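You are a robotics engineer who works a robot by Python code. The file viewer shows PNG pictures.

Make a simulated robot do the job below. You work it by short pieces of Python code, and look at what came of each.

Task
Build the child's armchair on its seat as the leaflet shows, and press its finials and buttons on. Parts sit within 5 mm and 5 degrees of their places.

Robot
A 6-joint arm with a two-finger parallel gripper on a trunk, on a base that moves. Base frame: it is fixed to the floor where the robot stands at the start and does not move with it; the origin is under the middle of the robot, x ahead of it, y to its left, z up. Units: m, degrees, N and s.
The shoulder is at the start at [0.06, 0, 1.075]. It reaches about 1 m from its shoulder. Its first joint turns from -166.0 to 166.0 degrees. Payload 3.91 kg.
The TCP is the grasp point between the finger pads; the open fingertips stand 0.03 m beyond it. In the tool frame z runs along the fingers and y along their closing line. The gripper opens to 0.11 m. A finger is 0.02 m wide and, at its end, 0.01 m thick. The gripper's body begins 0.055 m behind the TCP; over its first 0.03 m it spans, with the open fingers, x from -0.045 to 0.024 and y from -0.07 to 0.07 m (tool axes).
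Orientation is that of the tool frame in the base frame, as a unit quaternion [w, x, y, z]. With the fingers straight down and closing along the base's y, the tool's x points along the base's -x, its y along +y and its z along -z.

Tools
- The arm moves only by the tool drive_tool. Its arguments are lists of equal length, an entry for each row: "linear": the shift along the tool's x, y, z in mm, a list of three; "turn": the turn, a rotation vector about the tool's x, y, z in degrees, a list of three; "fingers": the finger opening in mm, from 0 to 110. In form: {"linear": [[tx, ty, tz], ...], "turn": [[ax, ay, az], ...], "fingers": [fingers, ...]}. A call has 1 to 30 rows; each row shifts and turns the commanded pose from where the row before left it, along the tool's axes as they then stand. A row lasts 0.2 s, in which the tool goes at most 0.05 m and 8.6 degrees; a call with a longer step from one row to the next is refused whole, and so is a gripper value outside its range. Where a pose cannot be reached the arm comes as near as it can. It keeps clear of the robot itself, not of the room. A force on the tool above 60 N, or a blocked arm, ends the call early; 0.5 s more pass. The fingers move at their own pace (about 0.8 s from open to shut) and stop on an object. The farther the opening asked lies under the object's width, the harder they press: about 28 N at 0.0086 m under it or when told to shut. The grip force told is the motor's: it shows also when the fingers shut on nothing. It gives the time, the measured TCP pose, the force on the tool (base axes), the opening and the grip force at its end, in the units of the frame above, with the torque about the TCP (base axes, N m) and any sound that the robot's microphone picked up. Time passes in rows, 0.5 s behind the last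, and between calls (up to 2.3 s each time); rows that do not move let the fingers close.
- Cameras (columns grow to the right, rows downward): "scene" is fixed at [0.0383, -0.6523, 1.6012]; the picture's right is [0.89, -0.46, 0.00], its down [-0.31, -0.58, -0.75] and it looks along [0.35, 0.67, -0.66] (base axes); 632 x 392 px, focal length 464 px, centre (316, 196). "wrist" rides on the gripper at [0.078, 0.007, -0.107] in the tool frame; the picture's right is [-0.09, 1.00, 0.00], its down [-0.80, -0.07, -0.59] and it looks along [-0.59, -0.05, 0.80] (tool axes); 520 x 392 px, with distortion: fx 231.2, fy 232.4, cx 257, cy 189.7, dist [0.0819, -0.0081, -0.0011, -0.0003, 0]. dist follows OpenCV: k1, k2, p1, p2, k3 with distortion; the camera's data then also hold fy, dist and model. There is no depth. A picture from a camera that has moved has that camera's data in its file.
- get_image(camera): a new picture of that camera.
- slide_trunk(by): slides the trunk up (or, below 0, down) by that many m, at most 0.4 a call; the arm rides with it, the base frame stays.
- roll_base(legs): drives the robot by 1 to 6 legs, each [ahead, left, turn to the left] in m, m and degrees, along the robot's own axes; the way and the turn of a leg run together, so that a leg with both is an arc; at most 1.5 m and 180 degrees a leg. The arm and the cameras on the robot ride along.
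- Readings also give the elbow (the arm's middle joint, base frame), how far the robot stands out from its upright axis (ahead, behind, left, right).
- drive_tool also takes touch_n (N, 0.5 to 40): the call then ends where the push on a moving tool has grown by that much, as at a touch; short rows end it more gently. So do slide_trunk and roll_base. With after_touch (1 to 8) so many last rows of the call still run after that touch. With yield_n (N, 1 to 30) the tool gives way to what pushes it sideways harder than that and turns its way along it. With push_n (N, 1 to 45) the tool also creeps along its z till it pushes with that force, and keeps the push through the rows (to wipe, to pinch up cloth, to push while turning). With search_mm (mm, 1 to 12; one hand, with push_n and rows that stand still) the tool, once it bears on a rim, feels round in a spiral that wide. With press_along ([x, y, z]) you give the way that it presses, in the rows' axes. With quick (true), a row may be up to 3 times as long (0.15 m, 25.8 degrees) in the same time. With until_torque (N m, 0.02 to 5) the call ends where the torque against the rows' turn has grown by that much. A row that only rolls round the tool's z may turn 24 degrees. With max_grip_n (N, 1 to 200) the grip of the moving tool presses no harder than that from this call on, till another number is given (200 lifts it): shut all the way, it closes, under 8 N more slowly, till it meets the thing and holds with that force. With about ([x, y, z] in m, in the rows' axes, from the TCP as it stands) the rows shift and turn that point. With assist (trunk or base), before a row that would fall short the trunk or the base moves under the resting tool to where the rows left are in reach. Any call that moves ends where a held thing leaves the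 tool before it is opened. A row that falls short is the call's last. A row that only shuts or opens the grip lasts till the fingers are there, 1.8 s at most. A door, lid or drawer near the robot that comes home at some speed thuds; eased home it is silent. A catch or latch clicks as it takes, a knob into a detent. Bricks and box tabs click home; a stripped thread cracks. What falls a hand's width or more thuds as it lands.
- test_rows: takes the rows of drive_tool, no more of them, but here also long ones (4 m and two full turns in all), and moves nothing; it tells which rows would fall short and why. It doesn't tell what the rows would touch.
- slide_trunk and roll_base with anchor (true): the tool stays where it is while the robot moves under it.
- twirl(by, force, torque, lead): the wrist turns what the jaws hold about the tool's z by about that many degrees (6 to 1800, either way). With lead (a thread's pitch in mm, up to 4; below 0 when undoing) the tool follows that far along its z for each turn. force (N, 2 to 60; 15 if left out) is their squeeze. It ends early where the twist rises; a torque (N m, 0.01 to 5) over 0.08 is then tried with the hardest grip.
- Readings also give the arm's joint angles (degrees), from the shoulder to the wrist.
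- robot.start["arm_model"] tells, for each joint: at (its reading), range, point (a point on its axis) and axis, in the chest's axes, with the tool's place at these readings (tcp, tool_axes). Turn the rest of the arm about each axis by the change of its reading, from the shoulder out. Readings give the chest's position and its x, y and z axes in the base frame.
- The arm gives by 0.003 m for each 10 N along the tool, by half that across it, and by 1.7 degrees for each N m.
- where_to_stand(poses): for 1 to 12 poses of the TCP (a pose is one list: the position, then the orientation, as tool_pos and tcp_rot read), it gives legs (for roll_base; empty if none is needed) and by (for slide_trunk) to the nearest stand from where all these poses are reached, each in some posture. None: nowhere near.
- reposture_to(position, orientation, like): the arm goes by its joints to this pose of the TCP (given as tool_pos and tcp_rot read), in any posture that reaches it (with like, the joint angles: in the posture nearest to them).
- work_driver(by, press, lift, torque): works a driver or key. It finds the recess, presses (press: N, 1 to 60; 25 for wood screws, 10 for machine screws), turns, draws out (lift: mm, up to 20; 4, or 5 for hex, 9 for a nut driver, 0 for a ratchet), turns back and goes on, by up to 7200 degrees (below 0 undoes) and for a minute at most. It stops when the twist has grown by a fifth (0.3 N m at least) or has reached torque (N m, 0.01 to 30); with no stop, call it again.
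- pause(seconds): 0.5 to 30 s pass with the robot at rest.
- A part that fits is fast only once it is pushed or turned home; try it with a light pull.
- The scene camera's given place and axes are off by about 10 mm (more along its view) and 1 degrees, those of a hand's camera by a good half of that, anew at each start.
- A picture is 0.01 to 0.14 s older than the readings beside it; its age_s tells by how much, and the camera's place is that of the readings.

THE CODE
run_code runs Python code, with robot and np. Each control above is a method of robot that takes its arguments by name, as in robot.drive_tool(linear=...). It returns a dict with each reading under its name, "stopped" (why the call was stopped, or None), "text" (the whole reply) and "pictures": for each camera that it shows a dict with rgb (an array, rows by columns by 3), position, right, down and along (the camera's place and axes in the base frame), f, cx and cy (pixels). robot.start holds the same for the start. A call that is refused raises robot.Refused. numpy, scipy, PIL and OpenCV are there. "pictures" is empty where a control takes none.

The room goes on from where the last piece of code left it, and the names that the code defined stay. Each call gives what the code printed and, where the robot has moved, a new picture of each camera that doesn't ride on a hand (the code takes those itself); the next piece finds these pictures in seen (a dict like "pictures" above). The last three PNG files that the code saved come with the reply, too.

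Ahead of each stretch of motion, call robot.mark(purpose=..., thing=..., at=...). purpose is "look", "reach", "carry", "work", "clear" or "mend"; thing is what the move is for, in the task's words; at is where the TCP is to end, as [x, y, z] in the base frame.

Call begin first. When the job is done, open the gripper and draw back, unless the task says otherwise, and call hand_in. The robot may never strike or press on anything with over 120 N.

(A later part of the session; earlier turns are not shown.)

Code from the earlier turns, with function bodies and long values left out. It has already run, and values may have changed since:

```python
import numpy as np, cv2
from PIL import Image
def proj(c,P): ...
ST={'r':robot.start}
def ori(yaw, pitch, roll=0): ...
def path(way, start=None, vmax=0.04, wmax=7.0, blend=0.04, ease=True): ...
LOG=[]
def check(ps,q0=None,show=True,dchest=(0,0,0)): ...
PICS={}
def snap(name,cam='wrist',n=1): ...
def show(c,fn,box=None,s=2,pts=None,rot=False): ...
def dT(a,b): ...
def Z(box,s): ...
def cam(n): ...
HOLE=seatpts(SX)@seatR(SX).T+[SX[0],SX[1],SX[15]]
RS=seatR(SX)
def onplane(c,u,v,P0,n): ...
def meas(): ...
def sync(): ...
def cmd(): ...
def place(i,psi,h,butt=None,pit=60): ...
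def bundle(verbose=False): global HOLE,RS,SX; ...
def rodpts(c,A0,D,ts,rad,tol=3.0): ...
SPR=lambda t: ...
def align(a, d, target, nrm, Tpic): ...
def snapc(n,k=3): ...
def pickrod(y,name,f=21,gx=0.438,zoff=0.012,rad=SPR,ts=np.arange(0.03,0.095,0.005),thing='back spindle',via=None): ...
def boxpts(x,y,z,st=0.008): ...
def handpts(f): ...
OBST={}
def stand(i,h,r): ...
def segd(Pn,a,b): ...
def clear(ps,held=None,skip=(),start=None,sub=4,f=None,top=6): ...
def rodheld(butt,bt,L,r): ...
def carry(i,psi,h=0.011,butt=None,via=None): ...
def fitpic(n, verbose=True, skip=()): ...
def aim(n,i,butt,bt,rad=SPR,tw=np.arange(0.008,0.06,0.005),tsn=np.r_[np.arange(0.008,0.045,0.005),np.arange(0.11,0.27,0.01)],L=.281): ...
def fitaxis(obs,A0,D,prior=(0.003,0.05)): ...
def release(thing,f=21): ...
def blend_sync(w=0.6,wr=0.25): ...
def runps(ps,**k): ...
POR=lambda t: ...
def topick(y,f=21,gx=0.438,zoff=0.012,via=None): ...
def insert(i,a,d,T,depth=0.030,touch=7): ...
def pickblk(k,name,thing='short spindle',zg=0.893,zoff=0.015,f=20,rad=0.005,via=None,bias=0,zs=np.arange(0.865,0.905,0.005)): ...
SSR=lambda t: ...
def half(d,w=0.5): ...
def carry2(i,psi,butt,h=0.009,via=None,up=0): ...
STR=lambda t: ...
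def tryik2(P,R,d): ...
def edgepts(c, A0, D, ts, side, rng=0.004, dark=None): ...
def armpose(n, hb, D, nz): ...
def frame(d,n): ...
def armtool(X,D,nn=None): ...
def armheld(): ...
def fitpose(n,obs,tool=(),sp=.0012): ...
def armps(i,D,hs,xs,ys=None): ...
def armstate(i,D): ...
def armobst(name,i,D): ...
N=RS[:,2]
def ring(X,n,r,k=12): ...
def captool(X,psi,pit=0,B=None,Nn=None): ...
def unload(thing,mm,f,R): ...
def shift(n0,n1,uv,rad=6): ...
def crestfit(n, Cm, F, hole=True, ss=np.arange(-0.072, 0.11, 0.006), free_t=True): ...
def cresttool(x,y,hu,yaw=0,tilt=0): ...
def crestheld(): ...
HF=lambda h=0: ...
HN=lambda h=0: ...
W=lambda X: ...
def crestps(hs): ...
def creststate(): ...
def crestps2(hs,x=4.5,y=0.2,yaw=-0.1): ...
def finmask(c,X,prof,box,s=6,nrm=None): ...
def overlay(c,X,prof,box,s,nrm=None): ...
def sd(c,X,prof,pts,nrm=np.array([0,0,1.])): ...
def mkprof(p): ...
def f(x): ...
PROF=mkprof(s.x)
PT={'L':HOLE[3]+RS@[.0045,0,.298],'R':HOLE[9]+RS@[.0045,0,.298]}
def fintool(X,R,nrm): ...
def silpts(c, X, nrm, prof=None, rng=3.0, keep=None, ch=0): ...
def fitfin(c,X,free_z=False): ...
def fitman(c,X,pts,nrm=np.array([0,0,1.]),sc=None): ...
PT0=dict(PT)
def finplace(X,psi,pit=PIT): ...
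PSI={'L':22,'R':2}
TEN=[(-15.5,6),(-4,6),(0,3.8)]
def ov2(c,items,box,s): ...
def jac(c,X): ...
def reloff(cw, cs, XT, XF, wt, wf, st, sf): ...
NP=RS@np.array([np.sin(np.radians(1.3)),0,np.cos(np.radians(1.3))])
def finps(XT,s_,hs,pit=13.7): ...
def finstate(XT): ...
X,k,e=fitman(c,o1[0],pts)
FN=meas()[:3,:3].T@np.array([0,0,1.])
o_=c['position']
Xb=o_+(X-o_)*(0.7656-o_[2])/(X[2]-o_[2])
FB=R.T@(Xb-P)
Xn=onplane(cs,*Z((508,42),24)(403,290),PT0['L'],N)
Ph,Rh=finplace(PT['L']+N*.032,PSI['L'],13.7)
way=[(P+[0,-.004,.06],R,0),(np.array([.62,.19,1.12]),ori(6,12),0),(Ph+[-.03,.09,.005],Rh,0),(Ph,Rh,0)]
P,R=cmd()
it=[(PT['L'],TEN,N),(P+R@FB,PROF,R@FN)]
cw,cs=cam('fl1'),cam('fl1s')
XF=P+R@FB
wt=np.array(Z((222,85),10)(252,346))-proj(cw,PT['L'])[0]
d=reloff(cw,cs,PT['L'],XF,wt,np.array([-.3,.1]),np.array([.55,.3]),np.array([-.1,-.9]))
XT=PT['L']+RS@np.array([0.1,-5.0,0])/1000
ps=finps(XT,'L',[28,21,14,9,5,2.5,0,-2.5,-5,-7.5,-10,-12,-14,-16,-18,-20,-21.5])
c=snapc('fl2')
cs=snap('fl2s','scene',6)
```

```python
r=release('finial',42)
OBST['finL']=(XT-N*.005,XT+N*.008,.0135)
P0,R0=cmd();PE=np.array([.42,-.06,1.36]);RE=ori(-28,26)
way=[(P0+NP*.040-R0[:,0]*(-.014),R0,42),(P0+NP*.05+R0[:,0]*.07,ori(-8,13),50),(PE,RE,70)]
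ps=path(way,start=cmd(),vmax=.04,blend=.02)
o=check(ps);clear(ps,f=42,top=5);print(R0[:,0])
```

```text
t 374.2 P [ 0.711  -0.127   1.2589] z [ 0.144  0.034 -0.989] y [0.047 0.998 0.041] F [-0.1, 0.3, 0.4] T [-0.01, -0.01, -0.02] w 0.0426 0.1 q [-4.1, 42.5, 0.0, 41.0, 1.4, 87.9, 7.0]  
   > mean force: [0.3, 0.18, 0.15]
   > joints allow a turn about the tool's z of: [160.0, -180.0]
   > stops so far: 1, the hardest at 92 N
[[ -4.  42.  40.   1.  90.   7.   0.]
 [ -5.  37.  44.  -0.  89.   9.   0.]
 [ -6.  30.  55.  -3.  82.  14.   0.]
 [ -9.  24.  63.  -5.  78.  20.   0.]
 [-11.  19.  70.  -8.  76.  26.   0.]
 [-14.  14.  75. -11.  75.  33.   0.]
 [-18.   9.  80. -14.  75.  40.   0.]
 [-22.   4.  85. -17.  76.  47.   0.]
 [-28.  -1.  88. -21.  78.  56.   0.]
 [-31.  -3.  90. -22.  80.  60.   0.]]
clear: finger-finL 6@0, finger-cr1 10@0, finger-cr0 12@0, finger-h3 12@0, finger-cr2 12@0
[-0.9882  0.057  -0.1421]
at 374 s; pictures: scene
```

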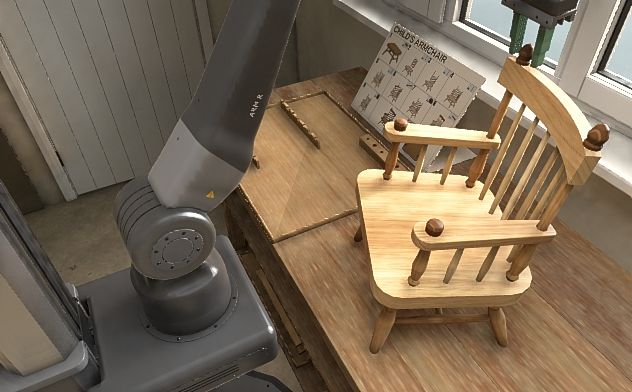

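```python
PE=np.array([.44,-.09,1.36]);RE=ori(-20,24)
way=[(P0+NP*.040+R0[:,0]*.014,R0,42),(P0+NP*.05+R0[:,0]*.07,ori(-6,13),50),(PE,RE,70)]
ps=path(way,start=cmd(),vmax=.04,blend=.02)
robot.mark(purpose='clear',thing='finial',at=PE.tolist())
r=runps(ps)
c=snap('end_w','wrist',6);cs=snap('end_s','scene',10)
show(cam('end_w'),'a.png',(60,0,480,230),3,rot=True);show(cam('end_s'),'b.png',(340,25,632,365),3.2)
print([l for t in LOG[-14:] for l in t.split('\n') if 'heard' in l])
```

```text
t 377.6 P [ 0.4398 -0.0903  1.3595] z [ 0.381 -0.137 -0.914] y [0.342 0.94  0.002] F [0.5, 0.2, -0.2] T [-0.04, -0.04, -0.02] w 0.0706 0.0 q [-21.2, -1.6, 0.0, 87.2, -15.8, 76.4, 42.4]  
   > joints allow a turn about the tool's z of: [130.0, -210.0]
   > stops so far: 1, the hardest at 92 N
   meas-target [-1.15 -0.24 -0.56] [ 0.13  0.08 -0.01]
['heard: snap', 'heard: snap']
at 378 s; pictures: scene, a.png, b.png
```

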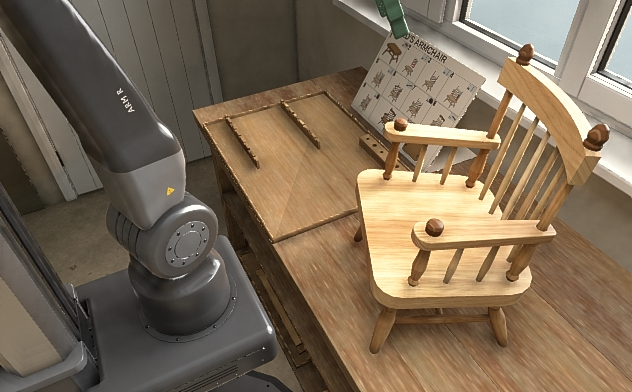

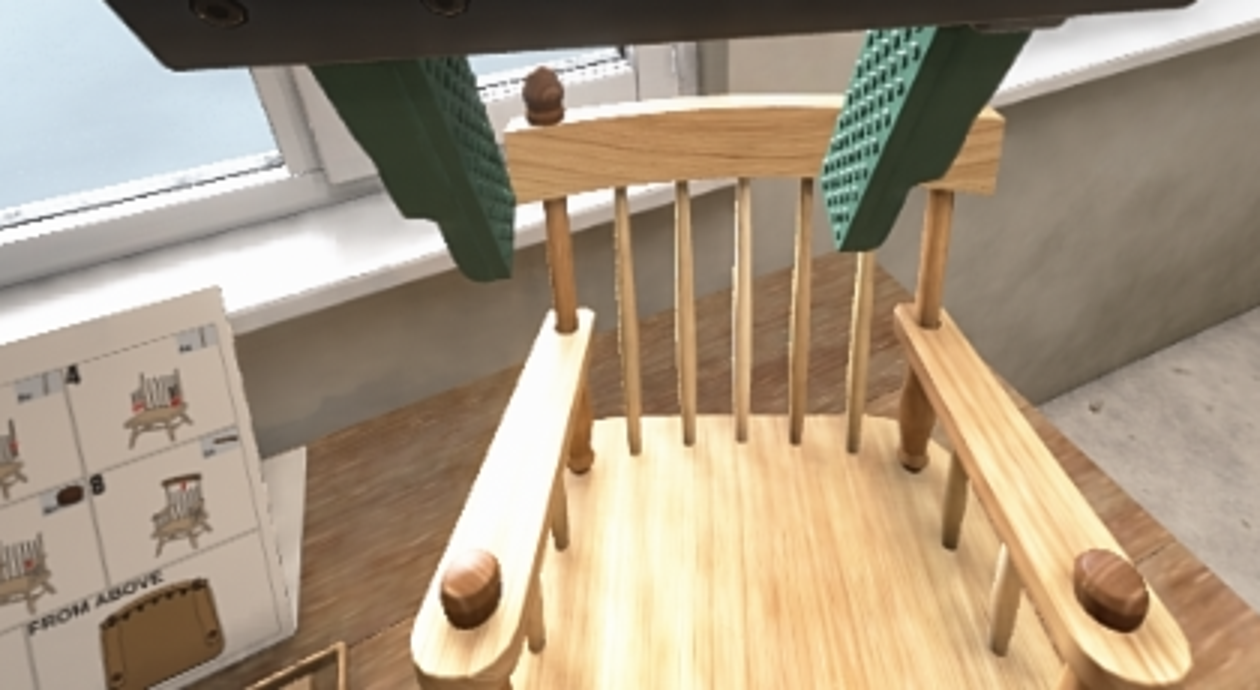

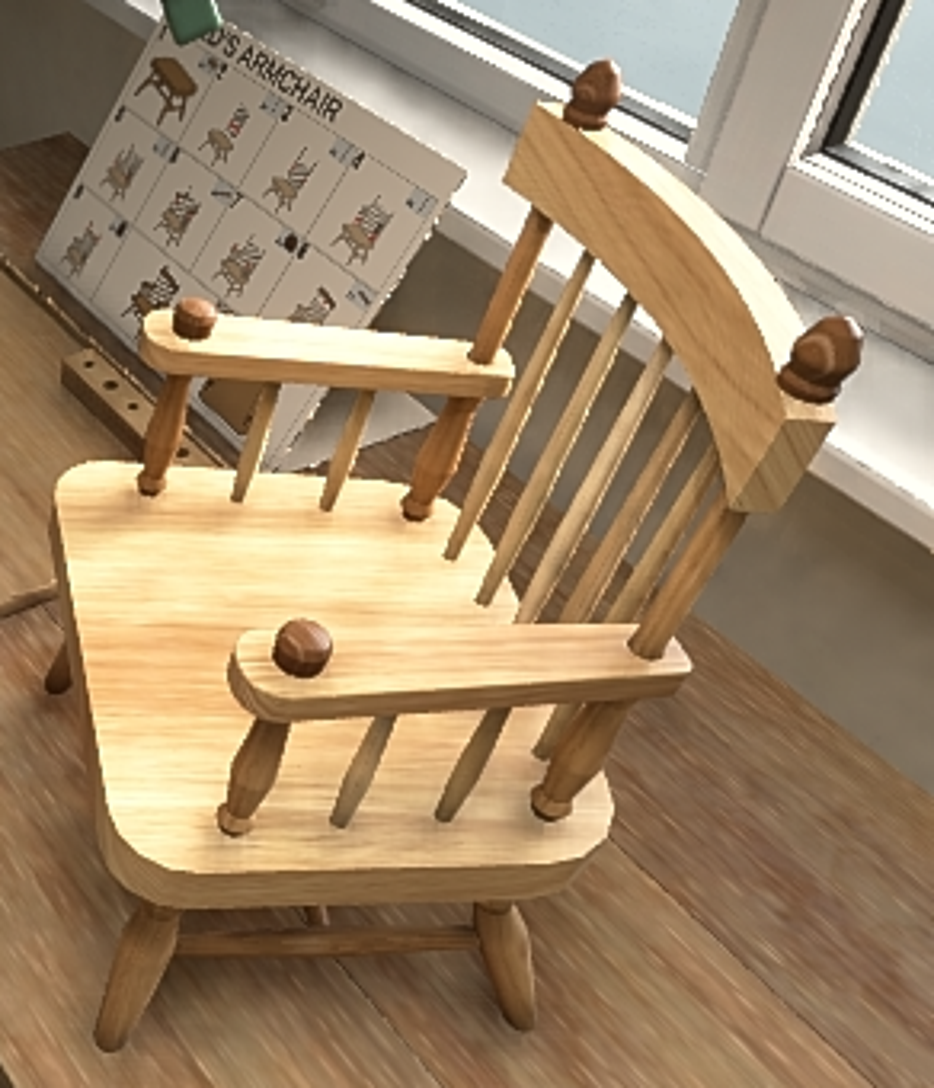

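```python
print([(i,l) for i,t in enumerate(LOG) for l in t.split('\n') if 'heard' in l],len(LOG))
cs,cw=cam('end_s'),cam('end_w')
it=[(HOLE[3]+RS@[.0075,.001,.2825],PROF,NP),(HOLE[9]+RS@[.0075,0,.2825],PROF,NP)]
a=ov2(cs,it,(506,35,546,75),14);b=ov2(cs,it,(578,117,618,157),14)
u,v=proj(cw,it[0][0]+N*.018)[0];c_=ov2(cw,it,(int(u)-20,int(v)-20,int(u)+20,int(v)+20),14)[::-1,::-1]
Image.fromarray(np.hstack([a,b,c_])).save('a.png')
s0=PICS['S0']['rgb'];Image.fromarray(np.vstack([s0,PICS['end_s']['rgb']])).resize((1264,1568),Image.BICUBIC).save('b.png')
g0=cv2.cvtColor(s0,cv2.COLOR_RGB2GRAY).astype(np.float32);g1=cv2.cvtColor(PICS['end_s']['rgb'],cv2.COLOR_RGB2GRAY).astype(np.float32)
for nm,(x0,y0,x1,y1) in dict(legFR=(362,305,402,360),legBR=(480,300,520,355),seatFL=(350,165,382,200),tray=(255,215,300,250),leaflet=(385,25,430,70)).items():
    print(nm,np.round(cv2.phaseCorrelate(g0[y0:y1,x0:x1].copy(),g1[y0:y1,x0:x1].copy(),cv2.createHanningWindow((x1-x0,y1-y0),cv2.CV_32F))[0],2))
```

```text
[(108, 'heard: snap'), (109, 'heard: pop'), (114, 'heard: snap'), (121, 'heard: snap'), (138, 'heard: snap'), (144, 'heard: snap')] 147
legFR [-0.04  0.15]
legBR [ 0.08 -0.1 ]
seatFL [-0.43 -0.18]
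tray [-0.   -0.68]
leaflet [0.56 0.26]
at 378 s; pictures: a.png, b.png
```

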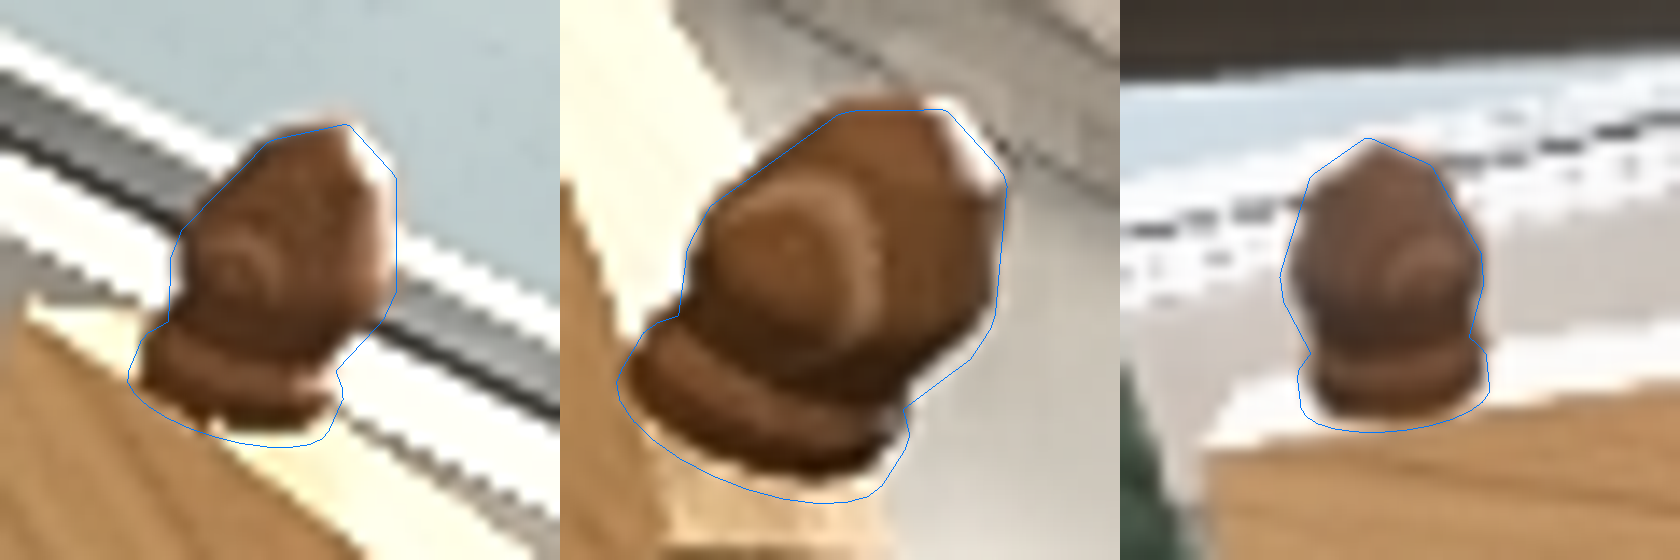

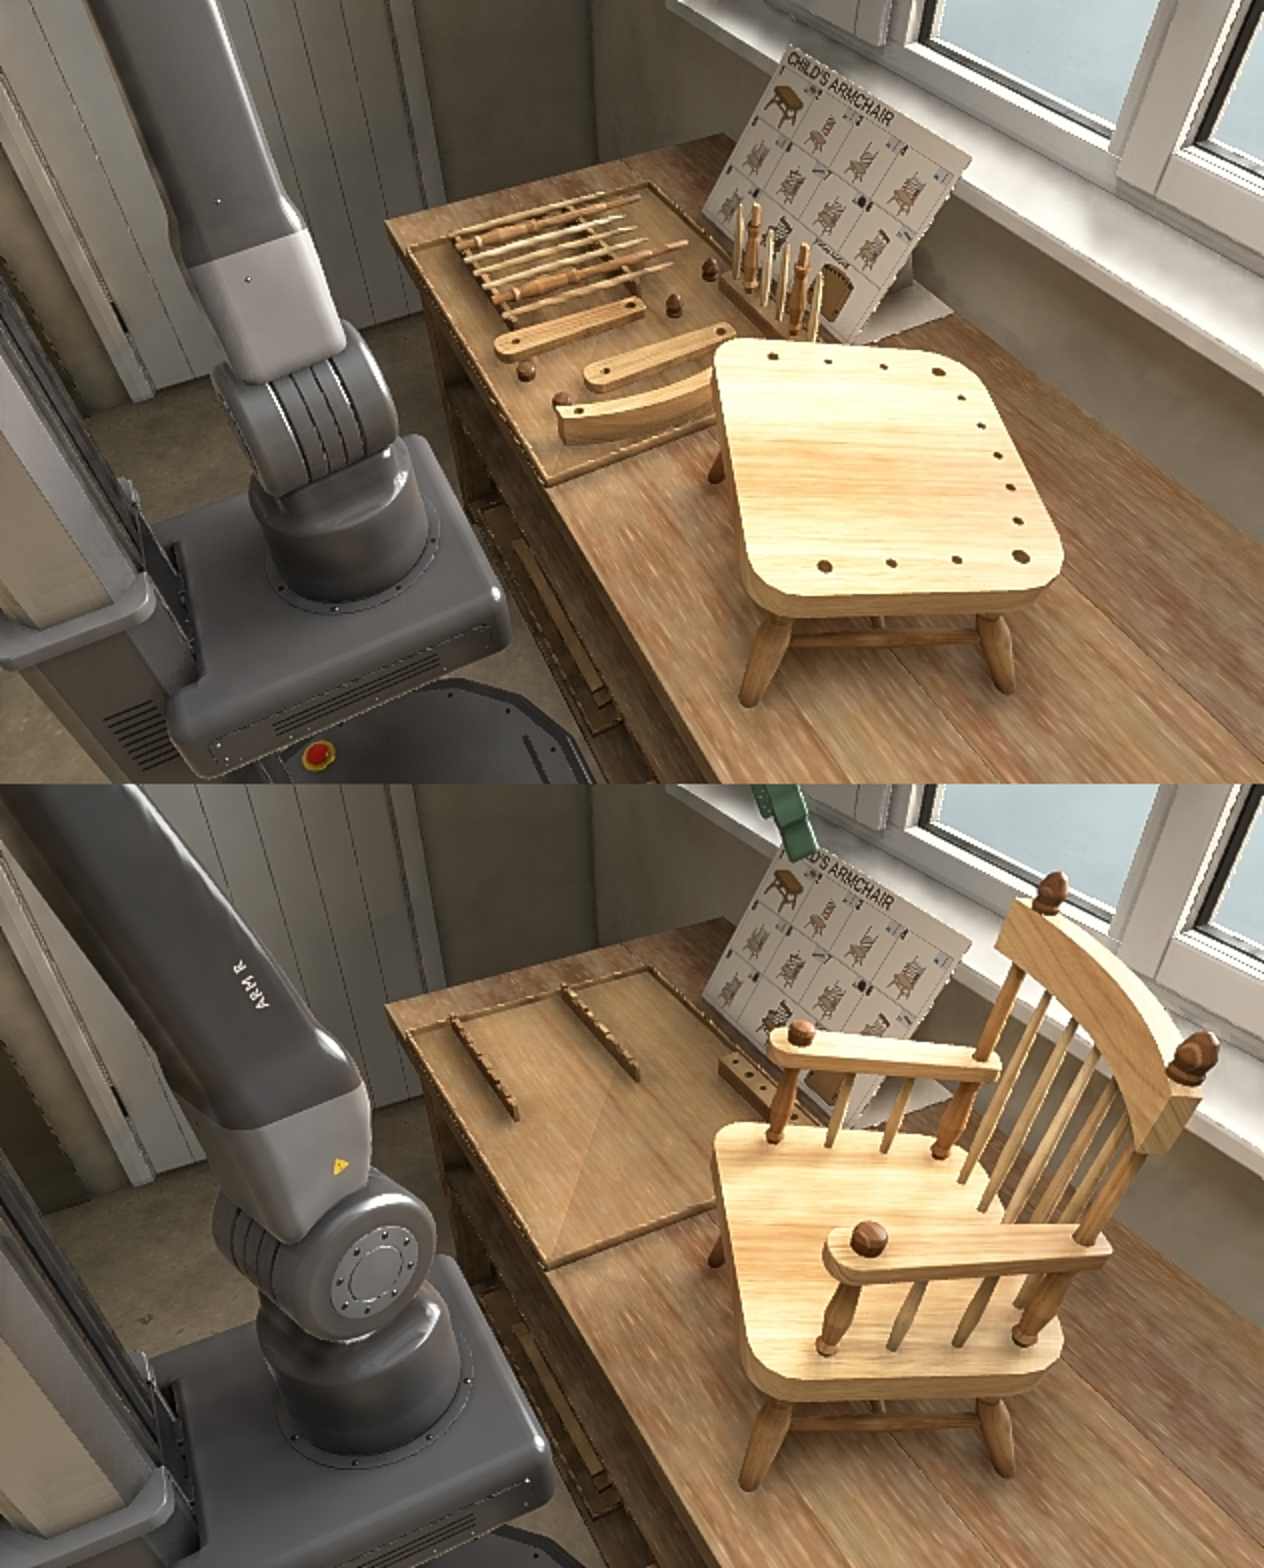

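Request:
hand_in()

```text
Handed in.
```

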